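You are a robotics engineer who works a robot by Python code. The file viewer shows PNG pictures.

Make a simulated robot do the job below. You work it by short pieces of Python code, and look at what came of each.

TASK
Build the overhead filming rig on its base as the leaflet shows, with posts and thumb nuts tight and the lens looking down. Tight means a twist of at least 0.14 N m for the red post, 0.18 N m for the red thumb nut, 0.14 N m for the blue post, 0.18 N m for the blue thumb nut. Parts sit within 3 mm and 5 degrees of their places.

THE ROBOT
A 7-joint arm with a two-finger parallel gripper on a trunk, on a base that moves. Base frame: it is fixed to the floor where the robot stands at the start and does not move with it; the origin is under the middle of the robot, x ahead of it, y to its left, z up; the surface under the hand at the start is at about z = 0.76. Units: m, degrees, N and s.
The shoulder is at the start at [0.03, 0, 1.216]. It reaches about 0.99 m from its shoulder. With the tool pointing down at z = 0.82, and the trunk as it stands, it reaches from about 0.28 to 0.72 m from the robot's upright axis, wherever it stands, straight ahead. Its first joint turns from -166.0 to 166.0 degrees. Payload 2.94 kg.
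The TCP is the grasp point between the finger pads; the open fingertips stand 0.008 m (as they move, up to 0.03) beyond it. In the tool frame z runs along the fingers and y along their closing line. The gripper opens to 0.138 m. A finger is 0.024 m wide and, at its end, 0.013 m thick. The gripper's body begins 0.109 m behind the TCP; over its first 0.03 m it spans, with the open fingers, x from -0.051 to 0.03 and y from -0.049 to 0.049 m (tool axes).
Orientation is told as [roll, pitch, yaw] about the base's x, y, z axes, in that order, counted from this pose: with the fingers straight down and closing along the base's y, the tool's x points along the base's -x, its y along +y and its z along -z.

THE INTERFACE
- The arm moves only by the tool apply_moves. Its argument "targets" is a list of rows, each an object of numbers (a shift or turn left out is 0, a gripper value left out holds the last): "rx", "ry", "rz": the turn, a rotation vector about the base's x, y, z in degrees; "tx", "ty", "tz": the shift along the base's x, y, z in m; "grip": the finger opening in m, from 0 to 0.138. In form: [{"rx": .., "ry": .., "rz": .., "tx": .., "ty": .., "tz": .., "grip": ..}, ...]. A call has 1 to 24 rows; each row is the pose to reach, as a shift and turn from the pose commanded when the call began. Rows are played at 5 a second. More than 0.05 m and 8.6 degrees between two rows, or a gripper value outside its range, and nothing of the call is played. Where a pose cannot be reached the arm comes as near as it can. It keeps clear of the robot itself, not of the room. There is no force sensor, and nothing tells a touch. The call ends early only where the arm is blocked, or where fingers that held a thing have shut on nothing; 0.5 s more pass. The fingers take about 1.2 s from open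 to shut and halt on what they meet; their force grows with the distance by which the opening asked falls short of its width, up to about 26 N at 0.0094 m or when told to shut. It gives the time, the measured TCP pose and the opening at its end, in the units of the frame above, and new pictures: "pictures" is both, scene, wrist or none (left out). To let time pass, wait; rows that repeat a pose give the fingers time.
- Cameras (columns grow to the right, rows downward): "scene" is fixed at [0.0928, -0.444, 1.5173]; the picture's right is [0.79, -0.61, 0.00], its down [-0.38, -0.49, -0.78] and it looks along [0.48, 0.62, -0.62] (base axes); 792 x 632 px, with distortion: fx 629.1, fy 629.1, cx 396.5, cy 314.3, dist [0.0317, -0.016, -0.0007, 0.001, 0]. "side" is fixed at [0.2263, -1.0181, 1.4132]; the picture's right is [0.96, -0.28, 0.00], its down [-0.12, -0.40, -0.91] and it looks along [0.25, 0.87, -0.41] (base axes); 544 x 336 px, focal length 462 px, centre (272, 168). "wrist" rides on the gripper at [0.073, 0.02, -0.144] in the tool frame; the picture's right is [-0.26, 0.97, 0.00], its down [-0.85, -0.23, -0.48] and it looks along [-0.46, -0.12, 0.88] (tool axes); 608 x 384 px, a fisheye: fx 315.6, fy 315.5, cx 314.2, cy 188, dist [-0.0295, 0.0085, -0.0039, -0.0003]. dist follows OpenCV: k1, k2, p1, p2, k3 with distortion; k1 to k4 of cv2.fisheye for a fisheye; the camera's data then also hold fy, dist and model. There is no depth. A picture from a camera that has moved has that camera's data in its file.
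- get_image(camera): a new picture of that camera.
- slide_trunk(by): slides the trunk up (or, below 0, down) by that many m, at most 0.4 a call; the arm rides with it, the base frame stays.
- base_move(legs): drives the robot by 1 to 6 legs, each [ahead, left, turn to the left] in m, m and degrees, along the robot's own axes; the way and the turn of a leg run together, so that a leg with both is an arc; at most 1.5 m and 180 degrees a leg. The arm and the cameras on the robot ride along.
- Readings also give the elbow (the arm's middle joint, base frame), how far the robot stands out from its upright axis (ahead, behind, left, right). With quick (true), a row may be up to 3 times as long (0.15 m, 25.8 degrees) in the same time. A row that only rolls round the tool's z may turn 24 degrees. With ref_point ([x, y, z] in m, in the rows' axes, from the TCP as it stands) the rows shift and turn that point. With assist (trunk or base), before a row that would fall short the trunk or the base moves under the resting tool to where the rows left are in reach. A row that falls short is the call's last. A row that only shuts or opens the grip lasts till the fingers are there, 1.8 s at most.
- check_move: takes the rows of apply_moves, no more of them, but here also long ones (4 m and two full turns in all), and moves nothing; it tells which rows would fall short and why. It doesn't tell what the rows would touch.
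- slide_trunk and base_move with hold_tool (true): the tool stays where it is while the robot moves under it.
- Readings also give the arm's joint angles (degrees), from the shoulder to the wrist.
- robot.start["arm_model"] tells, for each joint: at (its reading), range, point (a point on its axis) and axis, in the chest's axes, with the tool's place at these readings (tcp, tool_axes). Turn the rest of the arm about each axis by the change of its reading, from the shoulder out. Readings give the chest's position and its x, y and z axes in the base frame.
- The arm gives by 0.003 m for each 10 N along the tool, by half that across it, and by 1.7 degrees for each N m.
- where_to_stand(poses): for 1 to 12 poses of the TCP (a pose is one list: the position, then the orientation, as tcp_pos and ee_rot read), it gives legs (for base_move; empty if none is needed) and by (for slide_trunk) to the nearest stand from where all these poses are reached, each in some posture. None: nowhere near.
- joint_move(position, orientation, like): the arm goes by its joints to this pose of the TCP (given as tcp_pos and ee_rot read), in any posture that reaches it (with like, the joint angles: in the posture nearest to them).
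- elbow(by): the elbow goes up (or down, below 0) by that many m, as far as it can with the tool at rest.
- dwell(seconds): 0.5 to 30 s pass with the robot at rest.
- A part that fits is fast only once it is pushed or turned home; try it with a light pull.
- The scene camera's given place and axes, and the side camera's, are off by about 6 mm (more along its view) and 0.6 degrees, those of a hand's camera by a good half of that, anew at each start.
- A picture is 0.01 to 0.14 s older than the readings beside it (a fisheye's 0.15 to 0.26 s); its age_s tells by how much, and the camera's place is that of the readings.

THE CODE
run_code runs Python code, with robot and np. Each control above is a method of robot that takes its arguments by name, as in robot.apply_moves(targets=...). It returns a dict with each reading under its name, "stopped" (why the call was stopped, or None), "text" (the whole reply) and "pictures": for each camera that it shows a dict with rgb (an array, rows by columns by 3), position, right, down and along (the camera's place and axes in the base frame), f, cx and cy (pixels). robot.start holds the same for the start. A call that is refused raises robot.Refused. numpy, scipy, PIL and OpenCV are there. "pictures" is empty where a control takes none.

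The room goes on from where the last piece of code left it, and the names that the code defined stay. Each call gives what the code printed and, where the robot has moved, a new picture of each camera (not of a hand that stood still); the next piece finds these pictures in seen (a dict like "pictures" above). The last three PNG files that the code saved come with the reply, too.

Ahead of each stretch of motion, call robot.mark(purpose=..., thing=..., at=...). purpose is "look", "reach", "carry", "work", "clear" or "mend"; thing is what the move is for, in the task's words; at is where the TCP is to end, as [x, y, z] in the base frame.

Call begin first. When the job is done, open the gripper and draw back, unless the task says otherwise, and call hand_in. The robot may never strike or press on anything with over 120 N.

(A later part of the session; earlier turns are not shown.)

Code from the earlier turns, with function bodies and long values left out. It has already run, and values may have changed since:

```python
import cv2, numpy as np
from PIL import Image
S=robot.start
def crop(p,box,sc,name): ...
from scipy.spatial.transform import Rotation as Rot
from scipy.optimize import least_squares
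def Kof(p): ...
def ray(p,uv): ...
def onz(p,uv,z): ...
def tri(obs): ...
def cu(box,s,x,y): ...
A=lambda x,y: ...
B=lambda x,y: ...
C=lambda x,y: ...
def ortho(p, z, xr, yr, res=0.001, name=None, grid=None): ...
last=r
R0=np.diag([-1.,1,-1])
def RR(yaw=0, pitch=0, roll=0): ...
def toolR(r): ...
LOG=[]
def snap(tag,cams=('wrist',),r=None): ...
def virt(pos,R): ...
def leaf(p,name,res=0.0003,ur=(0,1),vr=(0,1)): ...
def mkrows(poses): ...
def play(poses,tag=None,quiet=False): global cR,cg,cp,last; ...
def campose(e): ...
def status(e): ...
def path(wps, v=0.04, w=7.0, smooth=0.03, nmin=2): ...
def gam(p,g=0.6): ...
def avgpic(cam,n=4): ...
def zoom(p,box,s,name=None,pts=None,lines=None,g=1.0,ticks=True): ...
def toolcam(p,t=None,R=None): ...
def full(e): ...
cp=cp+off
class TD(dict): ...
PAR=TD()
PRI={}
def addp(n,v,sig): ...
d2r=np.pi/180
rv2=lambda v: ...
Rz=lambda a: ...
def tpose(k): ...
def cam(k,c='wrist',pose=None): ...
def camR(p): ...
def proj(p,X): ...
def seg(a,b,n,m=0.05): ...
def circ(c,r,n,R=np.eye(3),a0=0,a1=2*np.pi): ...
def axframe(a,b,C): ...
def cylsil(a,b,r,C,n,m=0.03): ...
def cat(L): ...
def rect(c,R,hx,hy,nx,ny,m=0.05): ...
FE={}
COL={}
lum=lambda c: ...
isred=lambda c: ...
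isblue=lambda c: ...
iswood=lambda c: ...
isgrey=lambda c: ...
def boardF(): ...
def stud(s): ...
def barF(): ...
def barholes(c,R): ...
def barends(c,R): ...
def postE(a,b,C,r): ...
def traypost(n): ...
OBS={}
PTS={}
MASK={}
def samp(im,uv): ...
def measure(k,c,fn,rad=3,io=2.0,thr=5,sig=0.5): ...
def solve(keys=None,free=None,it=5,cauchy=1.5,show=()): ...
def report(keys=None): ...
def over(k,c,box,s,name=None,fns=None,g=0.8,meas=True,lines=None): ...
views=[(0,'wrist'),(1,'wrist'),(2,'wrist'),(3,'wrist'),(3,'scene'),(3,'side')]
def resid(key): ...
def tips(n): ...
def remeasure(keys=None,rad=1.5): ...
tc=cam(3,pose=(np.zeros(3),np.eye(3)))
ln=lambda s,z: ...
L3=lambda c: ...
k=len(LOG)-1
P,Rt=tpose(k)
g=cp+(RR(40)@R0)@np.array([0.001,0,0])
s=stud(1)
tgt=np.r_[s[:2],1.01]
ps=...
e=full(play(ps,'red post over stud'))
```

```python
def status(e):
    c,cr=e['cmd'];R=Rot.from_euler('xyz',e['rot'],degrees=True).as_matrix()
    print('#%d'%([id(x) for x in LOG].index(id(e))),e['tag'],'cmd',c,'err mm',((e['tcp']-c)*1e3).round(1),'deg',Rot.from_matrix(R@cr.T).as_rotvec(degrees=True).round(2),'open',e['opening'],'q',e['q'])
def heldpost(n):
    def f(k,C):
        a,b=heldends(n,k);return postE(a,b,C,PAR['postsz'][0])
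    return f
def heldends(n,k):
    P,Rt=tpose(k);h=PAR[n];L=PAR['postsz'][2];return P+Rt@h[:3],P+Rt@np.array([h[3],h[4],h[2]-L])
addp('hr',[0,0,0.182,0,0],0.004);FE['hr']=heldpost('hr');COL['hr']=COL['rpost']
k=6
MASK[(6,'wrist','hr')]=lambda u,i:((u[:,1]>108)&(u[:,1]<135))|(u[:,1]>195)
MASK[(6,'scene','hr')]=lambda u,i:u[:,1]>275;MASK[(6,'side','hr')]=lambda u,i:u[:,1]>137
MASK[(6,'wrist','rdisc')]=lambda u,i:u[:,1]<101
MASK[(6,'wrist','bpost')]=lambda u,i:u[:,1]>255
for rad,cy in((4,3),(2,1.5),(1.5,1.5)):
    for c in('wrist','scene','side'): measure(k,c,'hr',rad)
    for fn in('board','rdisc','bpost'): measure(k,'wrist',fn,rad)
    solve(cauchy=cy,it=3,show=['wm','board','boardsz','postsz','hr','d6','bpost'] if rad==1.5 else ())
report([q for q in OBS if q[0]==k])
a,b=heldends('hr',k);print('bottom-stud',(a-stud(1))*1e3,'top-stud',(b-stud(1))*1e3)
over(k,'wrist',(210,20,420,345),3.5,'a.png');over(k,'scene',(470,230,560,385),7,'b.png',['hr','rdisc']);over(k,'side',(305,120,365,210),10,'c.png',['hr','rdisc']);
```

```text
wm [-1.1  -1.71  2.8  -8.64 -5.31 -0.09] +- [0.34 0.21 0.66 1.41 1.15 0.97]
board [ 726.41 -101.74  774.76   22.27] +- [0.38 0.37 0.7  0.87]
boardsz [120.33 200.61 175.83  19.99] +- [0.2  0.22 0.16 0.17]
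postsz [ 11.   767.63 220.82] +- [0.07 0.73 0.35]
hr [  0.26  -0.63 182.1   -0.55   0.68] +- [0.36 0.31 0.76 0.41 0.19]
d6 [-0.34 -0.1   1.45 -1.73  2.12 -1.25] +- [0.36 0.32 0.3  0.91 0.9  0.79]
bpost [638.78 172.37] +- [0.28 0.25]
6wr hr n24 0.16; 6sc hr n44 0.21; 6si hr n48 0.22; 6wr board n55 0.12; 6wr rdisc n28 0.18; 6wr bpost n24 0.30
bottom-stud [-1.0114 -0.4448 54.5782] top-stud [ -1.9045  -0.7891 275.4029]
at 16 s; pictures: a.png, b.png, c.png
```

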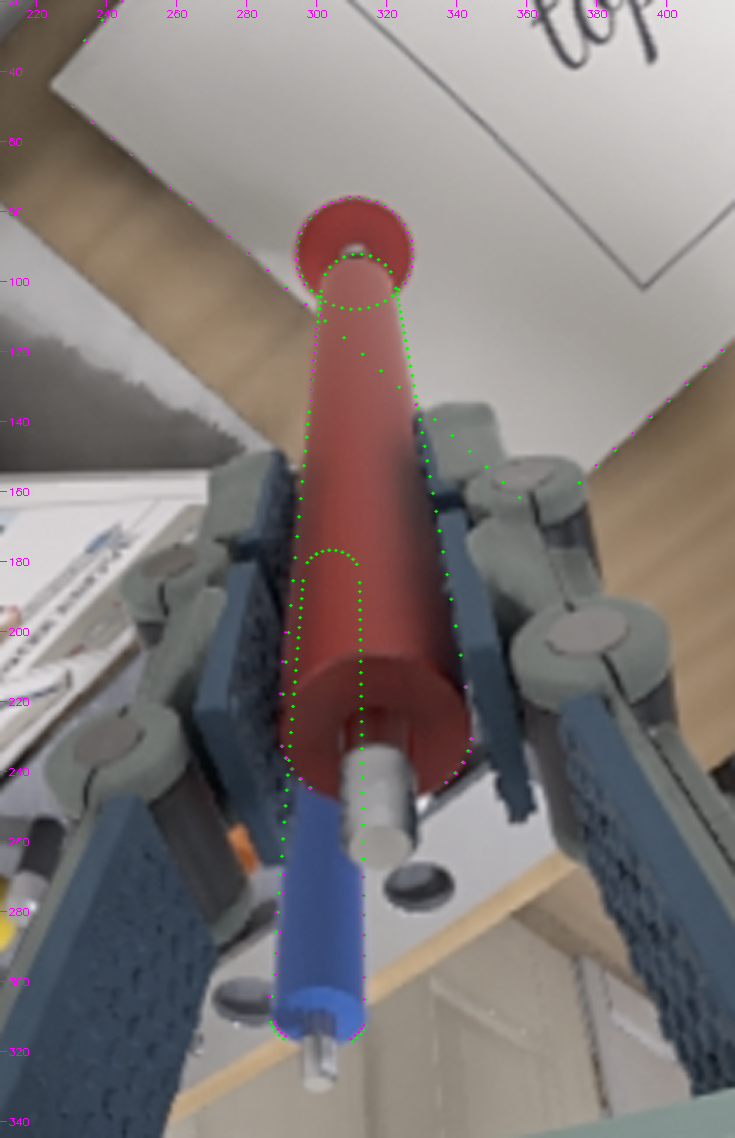

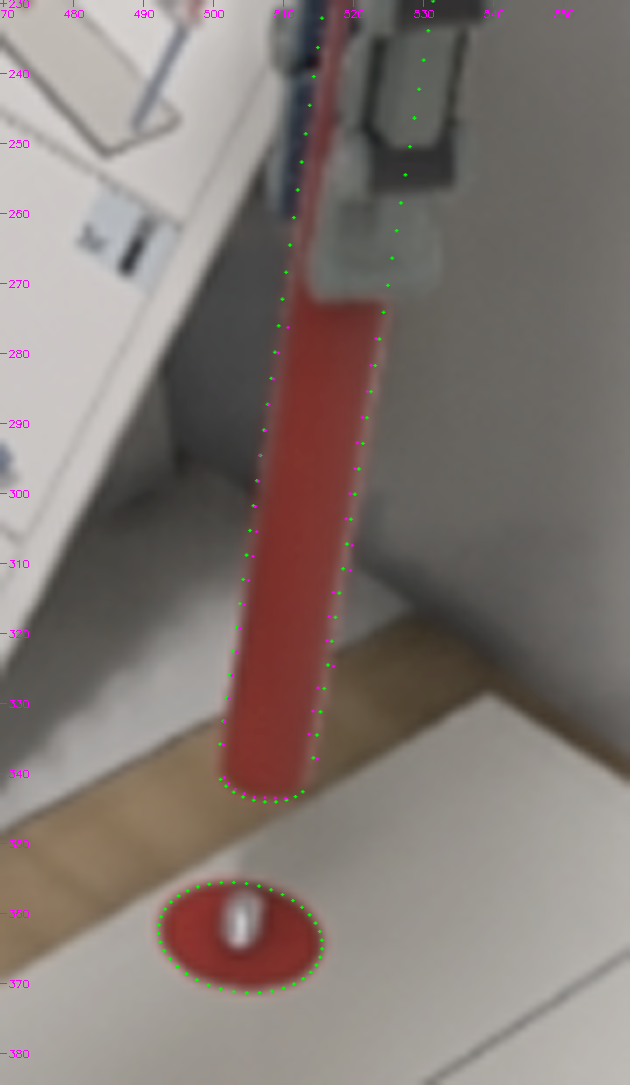

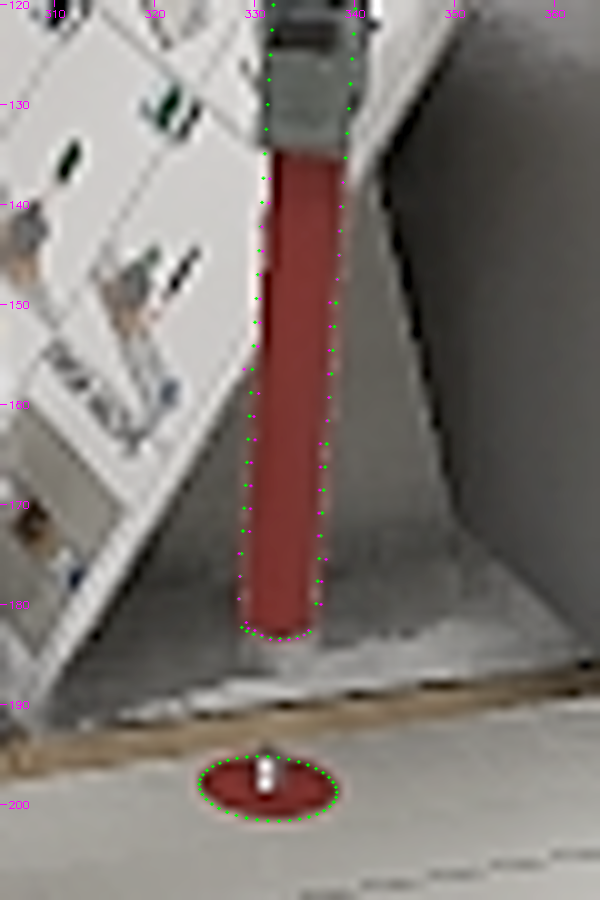

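```python
def tpose(k):
    n='d%d'%k
    if n not in PAR: addp(n,np.zeros(6),[.0007]*3+[.1*d2r]*3)
    d=PAR[n];c,R=LOG[k]['cmd']
    return c+d[:3],rv2(d[3:])@R@R0
for n in PAR:
    if n[0]=='d' and n[1:].isdigit(): PRI[n]=(np.zeros(6),np.array([.0007]*3+[.1*d2r]*3))
def loose(k,z=0.005): addp('d%d'%k,np.zeros(6),[.0015,.0015,z]+[.4*d2r]*3)
solve(show=['wm','board','postsz','hr']+['d%d'%i for i in range(7)])
a,b=heldends('hr',6);print('bottom-stud',(a-stud(1))*1e3,'top-stud',(b-stud(1))*1e3)
t=cp+(stud(1)-a)
robot.mark(purpose="carry",thing="red post",at=(t+[0,0,0.01]).round(3).tolist())
R=RR(150)
e=full(play([(t+[0,0,h],R,None) for h in (0.046,0.034,0.024,0.018,0.015,0.0125,0.010)],'red post on stud'));k=len(LOG)-1
def postcheck(k,n='hr',sgn=1,show=True,held=True):
    loose(k);dn='rdisc' if sgn>0 else 'bdisc'
    P,Rt=tpose(k)
    for c in('scene','side'):
        v=proj(cam(k,c),P+Rt@[0,0,0.03])[0,1]+(16 if c=='scene' else 7);MASK[(k,c,n)]=(lambda v:lambda u,i:(u[:,1]>v)&(i<60))(v)
    MASK[(k,'wrist',n)]=lambda u,i:((u[:,1]>118)&(u[:,1]<135))|(u[:,1]>195)
    keys=[(k,'wrist','board'),(k,'wrist',dn),(k,'scene',n),(k,'side',n),(k,'wrist',n)]
    for rad in(3,1.5):
        for key in keys: measure(*key,rad)
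        solve(keys,['d%d'%k],show=['d%d'%k] if rad<2 else ())
    report(keys);a,b=heldends(n,k);print('bottom-stud',((a-stud(sgn))*1e3).round(1),'top-stud',((b-stud(sgn))*1e3).round(1))
    if show:
        u=proj(cam(k,'scene'),stud(sgn))[0];v=proj(cam(k,'side'),stud(sgn))[0]
        tile([over(k,'wrist',(272,60,352,140),6,None,[n,dn]),over(k,'scene',(u[0]-20,u[1]-26,u[0]+20,u[1]+14),12,None,[n,dn]),over(k,'side',(v[0]-15,v[1]-20,v[0]+15,v[1]+10),16,None,[n,dn]),
          zoom(LOG[k]['wrist'],(272,60,352,140),6,g=.7),zoom(LOG[k]['scene'],(u[0]-20,u[1]-26,u[0]+20,u[1]+14),12,g=.7),zoom(LOG[k]['side'],(v[0]-15,v[1]-20,v[0]+15,v[1]+10),16,g=.7)],3,'a.png')
def tile(ims,nc,name):
    h=max(i.shape[0] for i in ims);w=max(i.shape[1] for i in ims);nr=-(-len(ims)//nc);o=np.zeros((nr*h,nc*w,3),np.uint8)
    for j,i in enumerate(ims): o[j//nc*h:j//nc*h+i.shape[0],j%nc*w:j%nc*w+i.shape[1]]=i
    Image.fromarray(o).save(name)
postcheck(k)
```

```text
wm [-0.96 -1.76  2.8  -9.07 -4.52 -0.74] +- [0.42 0.26 0.87 1.54 1.38 1.3 ]
board [ 726.16 -101.49  775.15   22.71] +- [0.58 0.54 0.94 1.16]
postsz [ 10.99 767.9  220.76] +- [0.07 0.97 0.39]
hr [  0.12  -0.74 182.44  -0.8    0.56] +- [0.45 0.34 0.94 0.48 0.21]
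d0 [ 0.23  0.31 -0.64 -0.06  0.4   2.07] +- [0.52 0.51 0.45 0.99 1.18 0.87]
d1 [ 0.46 -0.2  -0.42 -0.19  0.98  2.04] +- [0.48 0.44 0.41 0.99 1.2  0.85]
d2 [ 0.01  0.25 -0.77  0.68 -0.35 -0.34] +- [0.54 0.42 0.44 1.06 1.11 1.13]
d3 [-0.66 -0.92 -0.72 -1.68 -0.89 -4.21] +- [0.47 0.45 0.48 1.16 1.29 1.  ]
d4 [ 0.35  0.58  0.44 -0.72 -0.56 -0.  ] +- [0.49 0.45 0.54 1.15 1.54 1.75]
d6 [-0.36 -0.02  2.12 -2.49  3.22 -0.48] +- [0.59 0.48 0.42 1.38 1.33 1.16]
bottom-stud [-0.98   -0.4068 54.5224] top-stud [ -1.7145  -0.5301 275.2897]
#7 red post on stud cmd [0.7226 0.074  0.9655] err mm [-0.2  1.3  3.7] deg [ 0.04 -0.14  0.2 ] open 0.0219 q [  32.8   61.2   56.4   83.6  -54.    64.6 -116.6]
d7 [-0.58 -0.55  3.1   4.9  -1.62  0.29] +- [0.55 0.61 0.45 3.25 2.83 1.93]
7wr board n49 0.07; 7wr rdisc n31 0.13; 7sc hr n32 0.41; 7si hr n35 0.30; 7wr hr n25 0.44
bottom-stud [ 0.7  0.8 11. ] top-stud [ -1.1  -0.9 231.7]
at 17 s; pictures: scene, wrist, side, a.png
```

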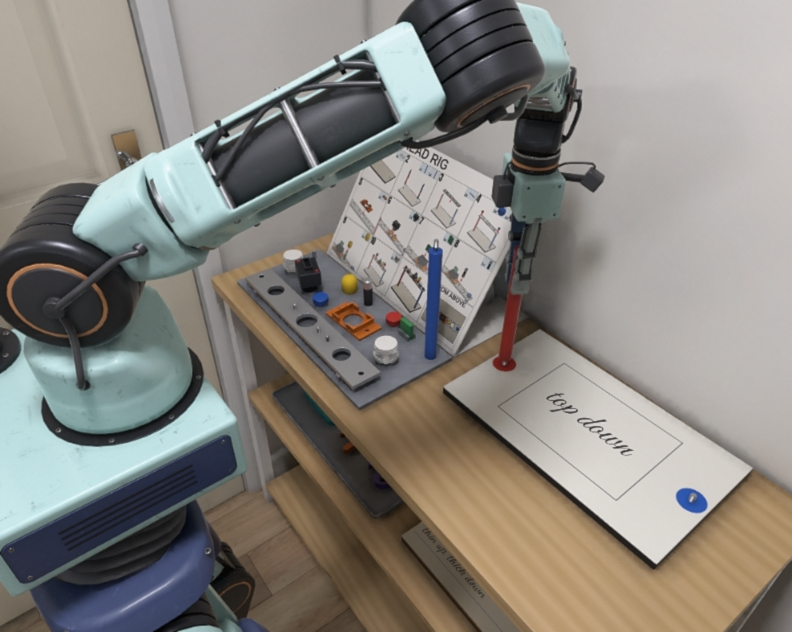

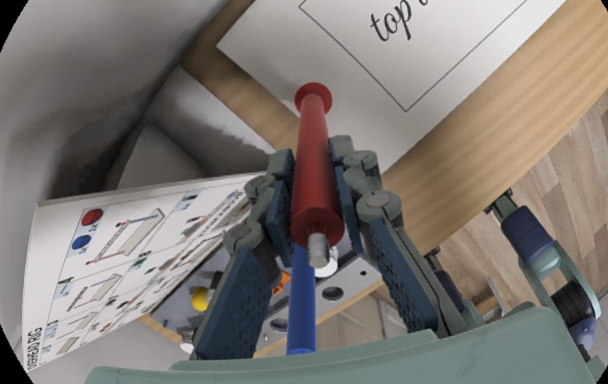

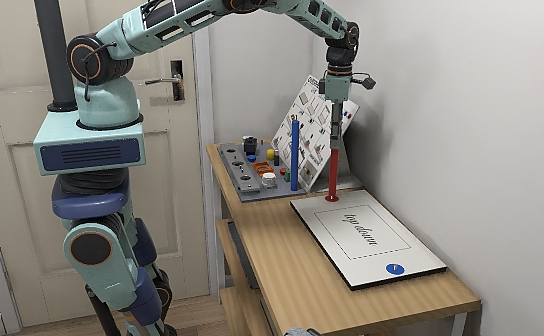

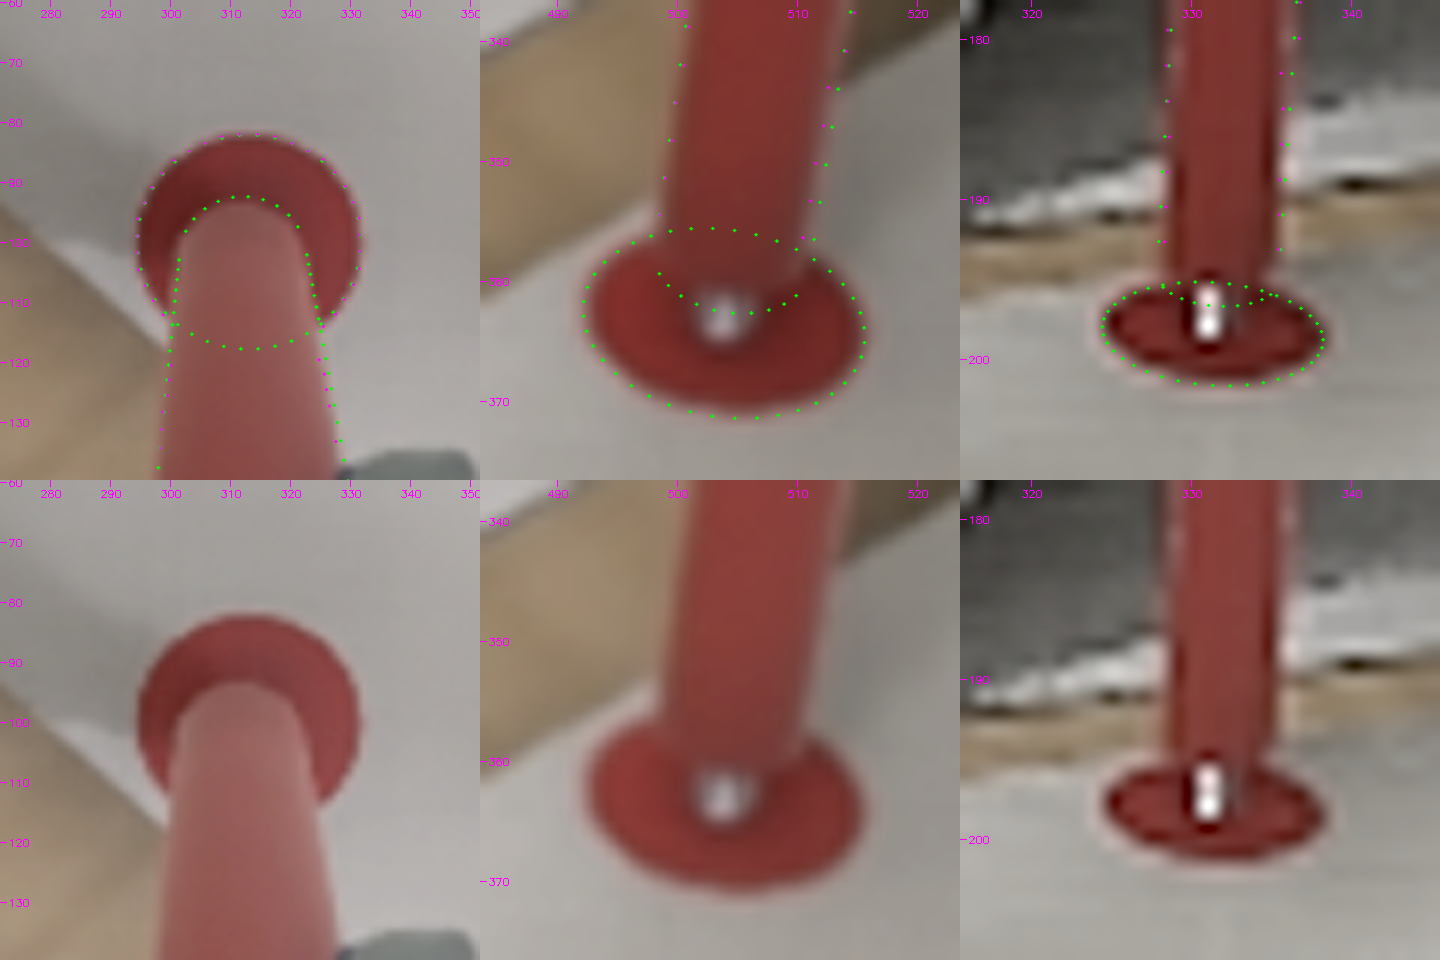

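```python
def gray(p): return (p['rgb'].astype(np.float32)@np.array([.299,.587,.114],np.float32))
def track(p,q,box,guess=(0,0),mode=cv2.MOTION_TRANSLATION):
    x0,y0,x1,y1=[int(round(v)) for v in box];T=gray(p)[y0:y1,x0:x1].copy();W=np.array([[1,0,x0+guess[0]],[0,1,y0+guess[1]]],np.float32)
    cc,W=cv2.findTransformECC(T,gray(q),W,mode,(3,200,1e-6),None,1)
    c=np.array([(x1-x0-1)/2,(y1-y0-1)/2,1]);return c[:2]+[x0,y0],W@c,cc
o=[]
for c,box,gs in(('scene',(516,140,562,192),(-4,28)),('side',(326,52,350,85),(-1,15))):
    u,v,cc=track(LOG[6][c],LOG[7][c],box,gs,cv2.MOTION_AFFINE);p=cam(6,c);d=ray(p,u)[0];X=p['position']+d*(((LOG[6]['cmd'][0]-p['position'])[:2]@d[:2])/(d[:2]@d[:2])-0.05)
    dz=least_squares(lambda z:proj(p,X+[0.001,0.0004,z[0]])[0]-v,[0.]);print(c,u,v,cc,dz.x,dz.fun)
print(LOG[7]['cmd'][0]-LOG[6]['cmd'][0])
print('slip',track(LOG[6]['wrist'],LOG[7]['wrist'],(296,200,340,245)))
addp('studsz',[0.004,0.014],.003)
def studE(s):
    def f(k,C):
        r,h=PAR['studsz'];a=stud(s);b=a+[0,0,h];F,d=axframe(a,b,C);return cat([cylsil(a,b,r,C,5),circ(b,r,14,F),circ(a,r,6,F,-1.5,1.5)])
    return f
FE['rstud']=studE(1);FE['bstud']=studE(-1)
ims=[]
for k,c,s,fn in((6,'scene',1,'rstud'),(6,'scene',-1,'bstud'),(6,'side',1,'rstud'),(6,'side',-1,'bstud'),(3,'wrist',1,'rstud'),(6,'wrist',1,'rstud')):
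    u=proj(cam(k,c),stud(s))[0];ims.append(over(k,c,(u[0]-12,u[1]-14,u[0]+12,u[1]+10),20,None,[fn]))
tile(ims,3,'a.png')
def lumpic(p,lo,hi):
    q=dict(p);q['rgb']=np.repeat(np.clip((gray(p)-lo)/(hi-lo)*255,0,255).astype(np.uint8)[...,None],3,2);return q
tile([zoom(lumpic(LOG[k]['wrist'],20,140),(288,72,338,125),14) for k in(6,7)],2,'b.png')
```

```text
scene [538.5 165.5] [534.0736 194.2963] 0.9788316506674086 [-0.0413] [0.1026 0.0163]
side [337.5  68. ] [336.3421  84.0426] 0.9303971551447392 [-0.0405] [0.4334 0.0278]
[ 0.001   0.0004 -0.0445]
slip (array([317.5, 222. ]), array([317.2737, 221.8263]), 0.9766797136477648)
at 17 s; pictures: a.png, b.png
```

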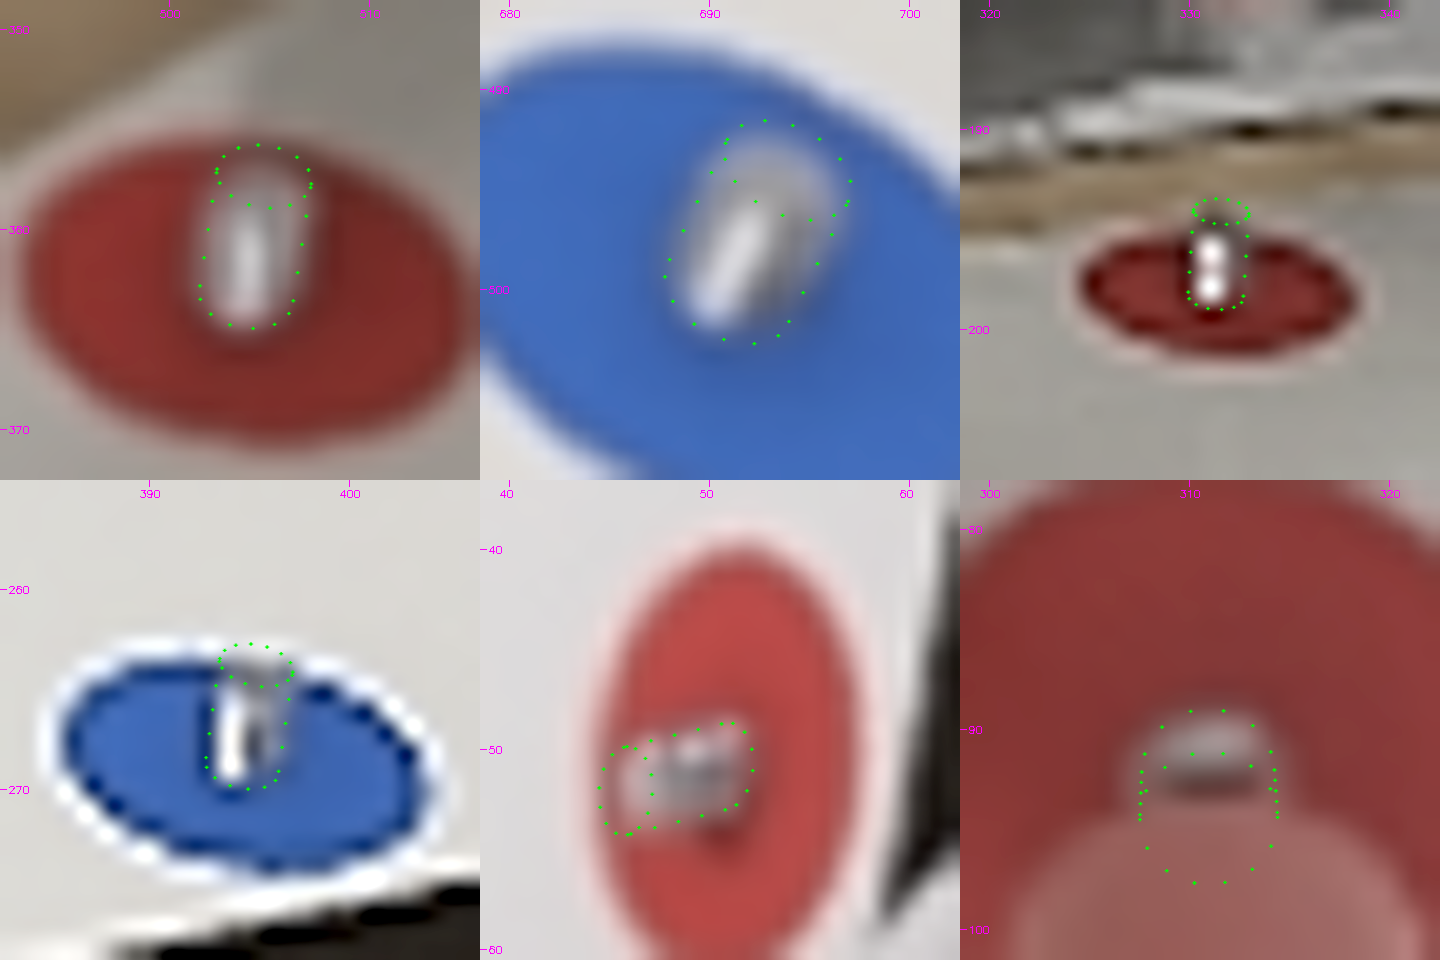

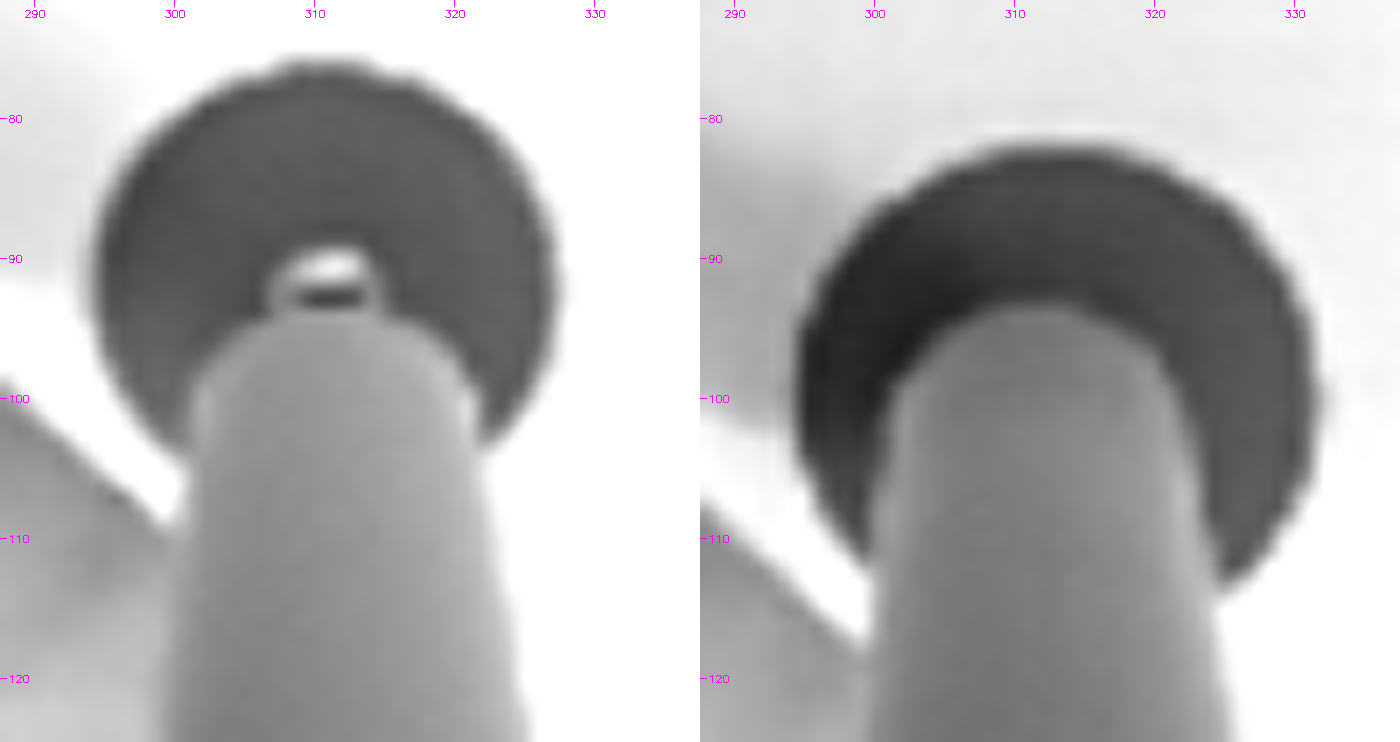

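```python
LW=np.array([.299,.587,.114]);RIDGE=set()
def measure(k,c,fn,rad=3,io=2.0,thr=5,sig=0.5):
    p=cam(k,c);im=p['rgb'].astype(float);X,X2=FE[fn](k,p['position']);u=proj(p,X);t=proj(p,X2)-u;t/=np.linalg.norm(t,axis=1,keepdims=True)+1e-15
    n=np.stack([-t[:,1],t[:,0]],1)
    H,W=im.shape[:2];ok=(u[:,0]>3)&(u[:,0]<W-4)&(u[:,1]>3)&(u[:,1]<H-4)
    if c=='wrist': ok&=(np.hypot(u[:,0]-314,u[:,1]-188)<305)&(u[:,1]<372-(u[:,0]-90)*0.16)
    if (k,c,fn) in MASK: ok&=MASK[(k,c,fn)](u,np.arange(len(u)))
    h=0.25;s=np.arange(-rad-io,rad+io+1e-9,h);V=samp(im,u[:,None]+s[None,:,None]*n[:,None]);j=int(io/h);Y=V@LW;ss=s[j:len(s)-j]
    if fn in RIDGE: G=(Y[:,:len(s)-2*j]+Y[:,2*j:])/2-Y[:,j:len(s)-j]
    else: G=np.abs(Y[:,j+2:len(s)-j+2]-Y[:,j-2:len(s)-j-2])
    good=COL[fn](V[:,:len(s)-2*j],V[:,2*j:])
    pk=np.zeros_like(good);pk[:,1:-1]=(G[:,1:-1]>=G[:,:-2])&(G[:,1:-1]>G[:,2:])
    Sc=np.where(good&pk&(G>thr),G*np.exp(-0.5*(ss/rad)**2*2),0);b=np.clip(Sc.argmax(1),1,len(ss)-2);ok&=Sc.max(1)>0
    ii=np.arange(len(u));g0,g1,g2=G[ii,b-1],G[ii,b],G[ii,b+1];dd=ss[b]+h*np.clip(0.5*(g0-g2)/(g0-2*g1+g2-1e-9),-1,1)
    idx=np.where(ok)[0]
    if len(idx)<4: OBS.pop((k,c,fn),None);return 0
    OBS[(k,c,fn)]=(idx,(u+dd[:,None]*n)[idx],n[idx],SIG.get(fn,sig));return len(idx)
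SIG={'rpost':1.0,'bpost':1.0,'hr':1.0,'hb':1.0}
addp('framesz',[0.082,0.112,0,0],[.003,.003,.001,.001])
def frameE(k,C):
    c,R=boardF();s=PAR['framesz'];return rect(c+R@[s[2],s[3],0],R,s[0],s[1],25,35)
FE['frame']=frameE;RIDGE.add('frame');COL['frame']=lambda i,o:isgrey(i)&isgrey(o)&(lum(i)>90)&(np.abs(lum(i)-lum(o))<14)
def tipE(n):
    def f(k,C):
        a,b=heldends(n,k);r=PAR['postsz'][0];F,d=axframe(a,b,C)
        return cat([circ(a,r,20,F,-1.4,1.4),cylsil(a,a+(b-a)*0.2,r,C,6)])
    return f
def rimE(n):
    def f(k,C):
        a,b=heldends(n,k);r=PAR['postsz'][0];F,d=axframe(a,b,C)
        return cat([circ(b,r,10,F,1.7,2.5),circ(b,r,10,F,-2.5,-1.7),circ(b,r,20,F,-1.3,1.3)])
    return f
FE['hrtip']=tipE('hr');COL['hrtip']=lambda i,o:isred(o)&(i@LW>o@LW+10);SIG['hrtip']=0.3
FE['hrrim']=rimE('hr');COL['hrrim']=lambda i,o:isred(i)&(o@LW>i@LW+10)
for k in(6,7): MASK[(k,'wrist','hr')]=lambda u,i:u[:,1]<0
MASK[(7,'wrist','rdisc')]=lambda u,i:u[:,1]<110
for rad in(2,1.5):
    remeasure(rad=rad)
    for k,c in views+[(6,'wrist'),(7,'wrist')]: measure(k,c,'frame',rad)
    for k in(6,7):
        for fn in('hrtip','hrrim'): measure(k,'wrist',fn,rad,thr=3)
    solve(it=3,show=['wm','wi','board','boardsz','framesz','postsz','hr','tip138']+['d%d'%i for i in range(8)] if rad<2 else ())
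report()
for k in(6,7):
    a,b=heldends('hr',k);print('bottom-stud',(a-stud(1))*1e3,'top-stud',(b-stud(1))*1e3)
tile([over(k,'wrist',(272,60,352,260),5) for k in(6,7)],2,'a.png')
```

```text
wm [-0.64 -1.82  2.76 -8.87 -4.96 -1.  ] +- [0.44 0.27 0.88 1.61 1.42 1.31]
wi [ -0.1   85.7  354.34] +- [  0.77 434.83 346.38]
board [ 726.21 -101.52  775.48   23.03] +- [0.56 0.53 0.94 1.18]
boardsz [120.14 200.5  175.74  20.17] +- [0.21 0.25 0.21 0.15]
framesz [ 82.02 112.28   0.49   0.04] +- [0.23 0.23 0.09 0.09]
postsz [ 10.82 768.53 220.26] +- [0.08 1.02 0.55]
hr [ -0.61  -1.45 181.06  -0.17   0.71] +- [0.37 0.21 1.   0.49 0.21]
tip138 [11.85 70.41  7.7 ] +- [0.16 0.37 0.86]
d0 [ 0.15  0.28 -0.58 -0.4   0.9   1.72] +- [0.51 0.5  0.45 1.02 1.18 0.87]
d1 [ 0.1   0.05 -0.53 -0.68  0.48  1.88] +- [0.48 0.45 0.4  1.02 1.22 0.84]
d2 [ 0.06 -0.02 -0.66  1.74 -0.66 -0.21] +- [0.55 0.43 0.46 1.08 1.22 1.1 ]
d3 [-0.64 -0.83 -0.36 -1.99 -0.28 -4.3 ] +- [0.5  0.48 0.52 1.24 1.4  1.04]
d4 [ 0.55  0.59  0.2  -0.97 -0.5  -0.  ] +- [0.53 0.48 0.56 1.39 1.63 1.75]
d6 [-0.33 -0.11  1.89 -2.27  3.2   0.75] +- [0.57 0.48 0.45 1.39 1.4  1.09]
d7 [0.6  0.17 2.61 2.3  3.74 2.47] +- [0.75 0.69 0.63 3.09 3.   1.63]
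0wr board n127 0.15; 0wr rdisc n40 0.14; 0wr bdisc n40 0.14; 0wr bar n88 0.08; 0wr barholes n90 0.10; 0wr rpost n30 0.08; 1wr board n116 0.11; 1wr rdisc n40 0.12; 1wr bar n87 0.07; 1wr barholes n90 0.07; 1wr rpost n42 0.16; 1wr bpost n52 0.43; 2wr board n41 0.14; 2wr bpost n62 0.24; 3wr board n4 0.50; 3wr rdisc n37 0.07; 3wr bar n12 0.10; 3wr bpost n30 0.23; 3sc board n128 0.20; 3sc rdisc n37 0.17; 3sc bdisc n40 0.28; 3sc bar n79 0.09; 3sc barholes n90 0.09; 3sc rpost n74 0.11; 3sc bpost n80 0.17; 3si board n125 0.12; 3si rdisc n31 0.13; 3si bdisc n36 0.08; 3si bar n80 0.12; 3si barholes n89 0.10; 3si rpost n80 0.11; 3si bpost n80 0.21; 3wr rpost n41 0.41; 0wr barends n24 0.12; 1wr barends n24 0.09; 2wr rpost n56 0.08; 3wr barends n6 0.05; 3sc barends n24 0.10; 3si barends n6 1.02; 4wr rpost n51 0.35; 6sc hr n40 0.30; 6si hr n47 0.28; 6wr board n55 0.18; 6wr rdisc n28 0.10; 6wr bpost n24 0.33; 7wr board n49 0.12; 7wr rdisc n28 0.16; 7sc hr n31 0.29; 7si hr n34 0.36; 0wr frame n120 0.17; 1wr frame n120 0.12; 2wr frame n41 0.16; 3sc frame n120 0.07; 3si frame n118 0.09; 6wr frame n59 0.13; 7wr frame n59 0.10; 6wr hrtip n17 0.14; 6wr hrrim n15 0.21; 7wr hrtip n30 0.10; 7wr hrrim n25 0.22; 2wr tips n8 0.09
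bottom-stud [-1.2093  0.4706 55.3397] top-stud [ -1.2035  -1.1098 275.608 ]
bottom-stud [ 0.5992  1.9837 11.5468] top-stud [  0.7284  -0.6052 231.8055]
at 17 s; pictures: a.png
```

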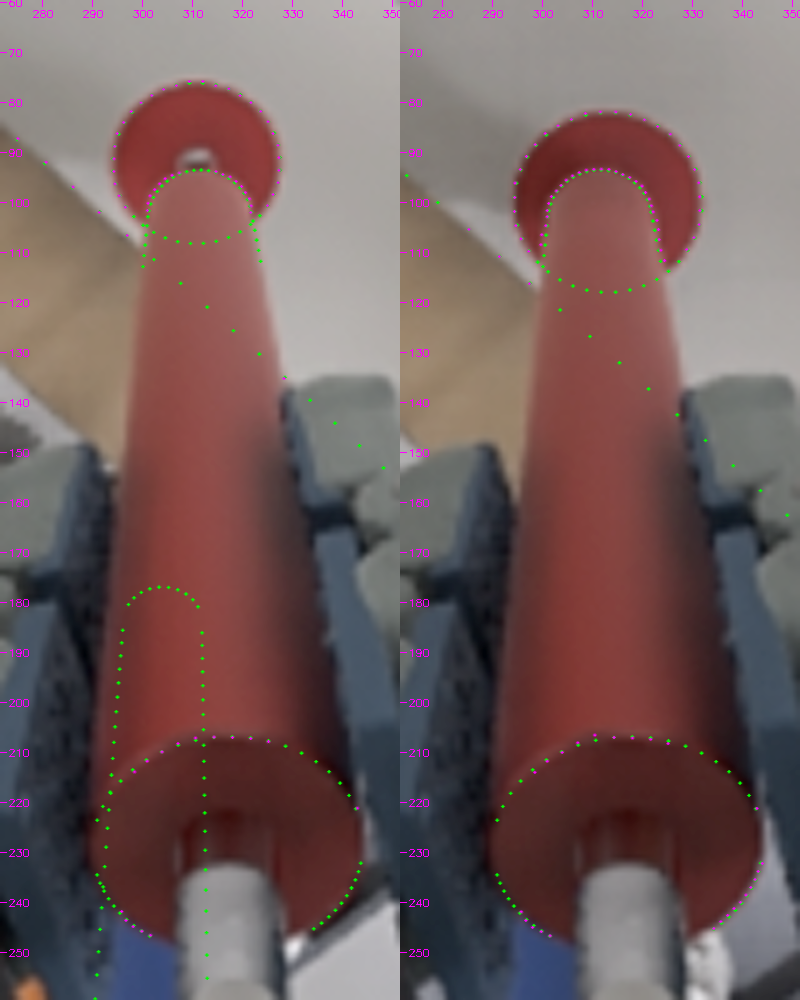

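```python
w=avgpic('wrist');print(w['age_s'],LOG[7]['wrist']['age_s'],LOG[6]['wrist']['age_s'])
for box in((285,70,340,120),(370,70,440,125),(60,195,160,270)):
    print(track(LOG[7]['wrist'],w,box))
for box in((670,480,715,520),(540,385,640,460),(435,375,470,405)):
    print(track(LOG[3]['scene'],LOG[7]['scene'],box))
print(last['text'])
AM=S['arm_model']
def fk(q,chest,ax=np.eye(3)):
    P=np.array(AM['tcp']);R=R0.copy()
    for i in range(6,-1,-1):
        a=np.array(AM['axis'][i]);M=rv2(a/np.linalg.norm(a)*(q[i]-AM['at'][i])*d2r);o=np.array(AM['point'][i]);P=o+M@(P-o);R=M@R
    return chest+ax.T@P,ax.T@R
for k,e in enumerate(LOG):
    P,R=fk(e['q'],e['chest'],e['chestax']);print(k,((P-e['cmd'][0])*1e3).round(1),(Rot.from_matrix(R@R0@e['cmd'][1].T).as_rotvec()*1e3).round(1),((e['tcp']-e['cmd'][0])*1e3).round(1),((campose(e)[0]-e['cmd'][0])*1e3).round(1))
```

```text
0.237 0.237 0.255
(array([312. ,  94.5]), array([312.0007,  94.4998]), 0.9998407442947066)
(array([404.5,  97. ]), array([404.4993,  96.9975]), 0.9992040134200136)
(array([109.5, 232. ]), array([109.4993, 232.0003]), 0.9998997471636276)
(array([692. , 499.5]), array([691.9816, 499.4981]), 0.9999021889618226)
(array([589.5, 422. ]), array([589.5335, 421.9741]), 0.893728862725292)
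(array([452. , 389.5]), array([451.8468, 389.2855]), 0.9809363012730965)
time: 17.4
tcp_pos: [0.7224, 0.0753, 0.9692]
ee_rot: [-0.1, 0.1, 150.2]
opening: 0.0219
joint angles: [32.8, 61.2, 56.4, 83.6, -54.0, 64.6, -116.6]
elbow: [0.4358, -0.084, 1.3727]
joints allow a turn about the tool's z of: [360.0, -60.0]
trunk travel left (down, up): [-0.436, 0.017]
robot x, y, heading: [0.1208, 0.0695, 0.1]
stands out: [0.68, 0.283, 0.283, 0.283]
chest position: [0.117, 0.0704, 1.2159]
chest axes: [[1.0, 0.0, 0.0006], [0.0, 1.0, 0.0], [-0.0006, 0.0, 1.0]]
0 [-0.3 -0.4 -0.2] [0.2 0.9 0.6] [-0.8  0.4  0.8] [-0. -0.  0.]
1 [-0.7  0.  -0.3] [0.  1.2 0.6] [-0.2 -1.3 -0.2] [ 1.4 -0.4 -0.9]
2 [-0.6 -1.9 -0.3] [ 0.2  1.1 -2.4] [ 0.6 -3.2 -0.8] [ 0.1 -0.7 -0.1]
3 [-1.5  1.3  0.1] [-0.8  2.7  2.5] [-0.4  0.1 -0.1] [-0.9  0.2 -0.8]
4 [-0.  -1.5 -0.5] [-1.2  3.   1. ] [-0.5 -0.8  0. ] [ 0.6 -2.8  0.8]
5 [-0.1 -0.1 -0.4] [-1.1  3.   1. ] [ 0.8 -0.3  1.1] [-0.6 -0.7 -0.9]
6 [-0.3 -0.8  1. ] [-0.5 -3.   1.8] [-0.6 -0.1  1. ] [-0.8 -4.4  0.5]
7 [-0.6  0.8  4. ] [-1.3 -2.4  3.4] [-0.2  1.3  3.7] [-1.4 -3.7  4.7]
at 17 s; pictures: none, as the robot has not moved
```

```python
def postcheck(k,n='hr',sgn=1,show=True,z=None):
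    loose(k);dn='rdisc' if sgn>0 else 'bdisc'
    if z is not None: addp('d%d'%k,[0,0,z,0,0,0],[.001,.001,.0003]+[.25*d2r]*3)
    P,Rt=tpose(k)
    for c in('scene','side'):
        v=proj(cam(k,c),P+Rt@[0,0,0.03])[0,1]+(16 if c=='scene' else 7);MASK[(k,c,n)]=(lambda v:lambda u,i:(u[:,1]>v)&(i<60))(v)
    MASK[(k,'wrist',dn)]=lambda u,i:(np.abs(u[:,0]-312)>14)|(u[:,1]<90)
    keys=[(k,'wrist','board'),(k,'wrist','frame'),(k,'wrist',dn),(k,'scene',n),(k,'side',n),(k,'wrist',n+'tip'),(k,'wrist',n+'rim')]
    h0=PAR[n].copy();pr=PRI[n];addp(n,h0,[.003,.003,.0002,.002,.002])
    for rad in(3,1.5):
        for key in keys: measure(*key,rad,thr=3)
        solve(keys,['d%d'%k,n],show=['d%d'%k,n] if rad<2 else ())
    report(keys);a,b=heldends(n,k);print('bottom-stud',((a-stud(sgn))*1e3).round(1),'top-stud',((b-stud(sgn))*1e3).round(1))
    if show:
        u=proj(cam(k,'scene'),stud(sgn))[0];v=proj(cam(k,'side'),stud(sgn))[0]
        tile([over(k,'wrist',(272,60,352,140),6,None,[n+'tip',dn]),over(k,'scene',(u[0]-20,u[1]-26,u[0]+20,u[1]+14),12,None,[n,dn]),over(k,'side',(v[0]-15,v[1]-20,v[0]+15,v[1]+10),16,None,[n,dn]),
          zoom(LOG[k]['wrist'],(272,60,352,140),6,g=.7),zoom(LOG[k]['scene'],(u[0]-20,u[1]-26,u[0]+20,u[1]+14),12,g=.7),zoom(LOG[k]['side'],(v[0]-15,v[1]-20,v[0]+15,v[1]+10),16,g=.7)],3,'a.png')
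    for key in keys[3:]: OBS.pop(key,None)
    PAR[n]=h0;PRI[n]=pr
    return a-stud(sgn),b-stud(sgn)
def status(e):
    c,cr=e['cmd'];R=Rot.from_euler('xyz',e['rot'],degrees=True).as_matrix();P,Rf=fk(e['q'],np.array([0.1176,0.0704,e['chest'][2]]),e['chestax'])
    print('#%d'%([id(x) for x in LOG].index(id(e))),e['tag'],'cmd',c,'err mm',((e['tcp']-c)*1e3).round(1),'deg',Rot.from_matrix(R@cr.T).as_rotvec(degrees=True).round(2),'fk',((P-c)*1e3).round(1),Rot.from_matrix(Rf@R0@cr.T).as_rotvec(degrees=True).round(2),'open',e['opening'],'q',e['q'],'tilt',e['chestax'][2,:2])
t=cp+[-0.0003,-0.0017,0.005]
robot.mark(purpose="carry",thing="red post",at=t.round(3).tolist())
e=full(play([(cp+[0,0,0.005],R_:=RR(150),None),(t,R_,None)],'hover'));k=len(LOG)-1
postcheck(k,z=0.0003)
```

```text
#8 hover cmd [0.7223 0.0723 0.9705] err mm [ 0.9 -0.7 -0.3] deg [ 0.09 -0.05  0.2 ] fk [0.9 0.1 0.5] [-0.03 -0.27  0.1 ] open 0.0219 q [  33.1   61.    56.5   83.6  -53.9   64.6 -116.8] tilt [0.0001 0.    ]
d8 [ 0.85  0.13 -0.53  6.48 -0.34  1.89] +- [0.44 0.44 0.24 2.29 2.11 1.14]
hr [ -0.74  -1.36 180.97  -0.02   0.63] +- [0.1  0.08 0.18 0.14 0.08]
8wr board n52 0.18; 8wr frame n59 0.22; 8wr rdisc n29 0.15; 8sc hr n32 0.21; 8si hr n36 0.47; 8wr hrtip n31 0.07; 8wr hrrim n25 0.10
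bottom-stud [ 1.1  1.  13.5] top-stud [  0.7  -2.5 233.8]
at 18 s; pictures: scene, wrist, side, a.png
```

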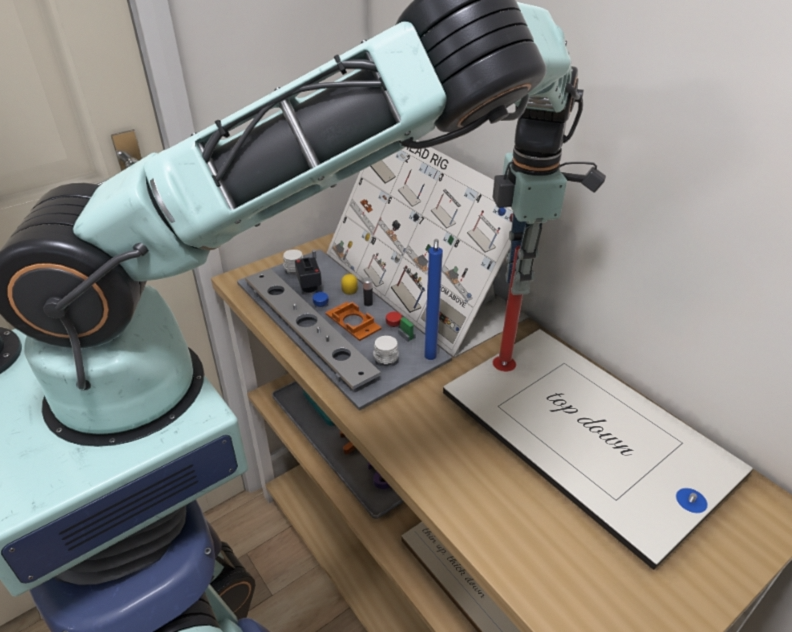

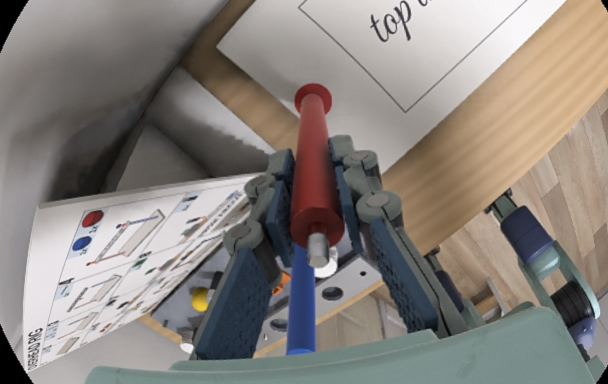

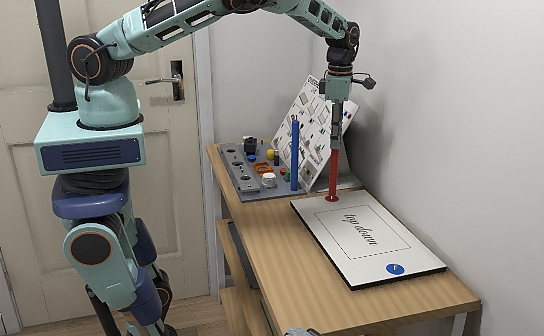

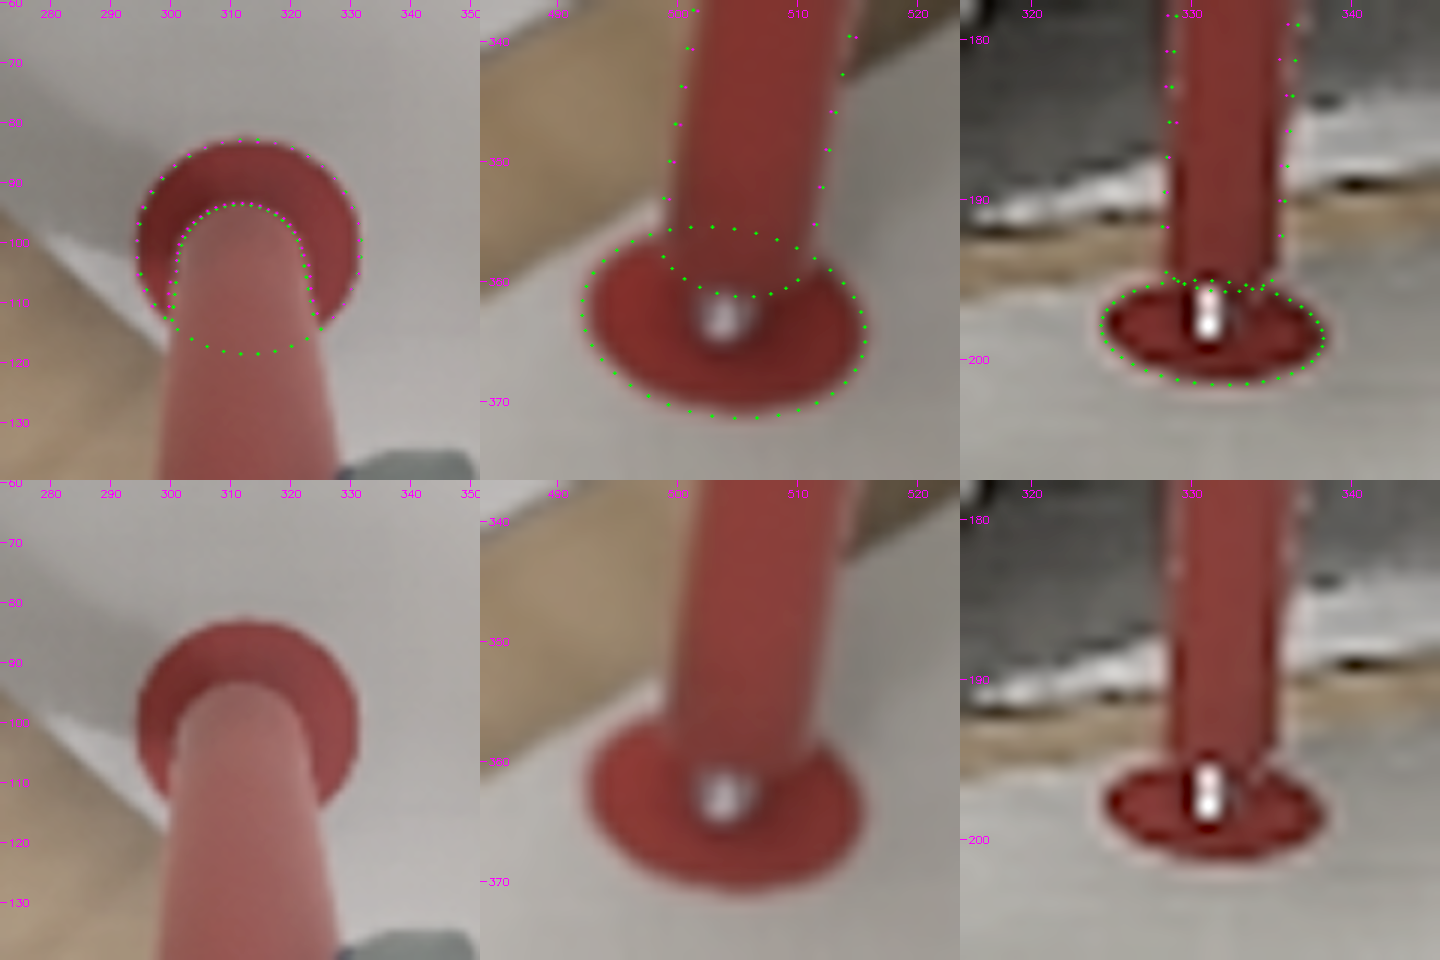

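```python
t=cp+[-0.0010,0.0004,0];R_=RR(roll=-0.45)@RR(150)
robot.mark(purpose="carry",thing="red post",at=(t-[0,0,0.006]).round(3).tolist())
e=full(play([(t,R_,None),(t-[0,0,0.001],R_,None),(t-[0,0,0.003],R_,None),(t-[0,0,0.006],R_,None)],'on stud'));k=len(LOG)-1
def dzscene(k0,k1):
    P,Rt=LOG[k0]['cmd'][0],LOG[k0]['cmd'][1]@R0;o=[]
    for c,h in(('scene',22),('side',12)):
        p=cam(k0,c);d=p['position']-P;d[2]=0;X=P+[0,0,0.135]+0.04*d/np.linalg.norm(d);u=proj(p,X)[0];D=LOG[k1]['cmd'][0]-P;D2=D.copy();D2[2]=LOG[k1]['tcp'][2]-LOG[k0]['tcp'][2]
        u0,v,cc=track(LOG[k0][c],LOG[k1][c],(u[0]-h,u[1]-h,u[0]+h,u[1]+h),proj(p,X+D2)[0]-u,cv2.MOTION_AFFINE if abs(D[2])>0.015 else cv2.MOTION_TRANSLATION)
        o.append(least_squares(lambda z:proj(p,X+[D[0],D[1],z[0]])[0]-u-(v-u0),[0.]).x[0])
    print('dz cmd %.1f seen'%(D[2]*1e3),(np.array(o)*1e3).round(1));return o[0]-D[2]
z=dzscene(8,k)
postcheck(k,z=z)
```

```text
#9 on stud cmd [0.7213 0.0727 0.9645] err mm [ 0.1 -0.   1.3] deg [0.23 0.01 0.1 ] fk [-0.  -0.2  0.3] [0.22 0.12 0.22] open 0.0219 q [  32.8   61.4   56.    83.7  -54.1   64.4 -116.7] tilt [0.0002 0.    ]
dz cmd -6.0 seen [-3.6 -4. ]
d9 [0.66 0.25 2.   4.67 2.36 3.16] +- [0.43 0.43 0.23 2.28 2.1  1.13]
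hr [ -0.71  -1.44 181.03  -0.1    0.67] +- [0.1  0.08 0.18 0.14 0.08]
9wr board n52 0.13; 9wr frame n59 0.16; 9wr rdisc n29 0.15; 9sc hr n33 0.42; 9si hr n36 0.31; 9wr hrtip n31 0.10; 9wr hrrim n24 0.21
bottom-stud [-0.5 -0.2 10. ] top-stud [ -0.5  -1.6 230.2]
at 19 s; pictures: scene, wrist, side, a.png
```

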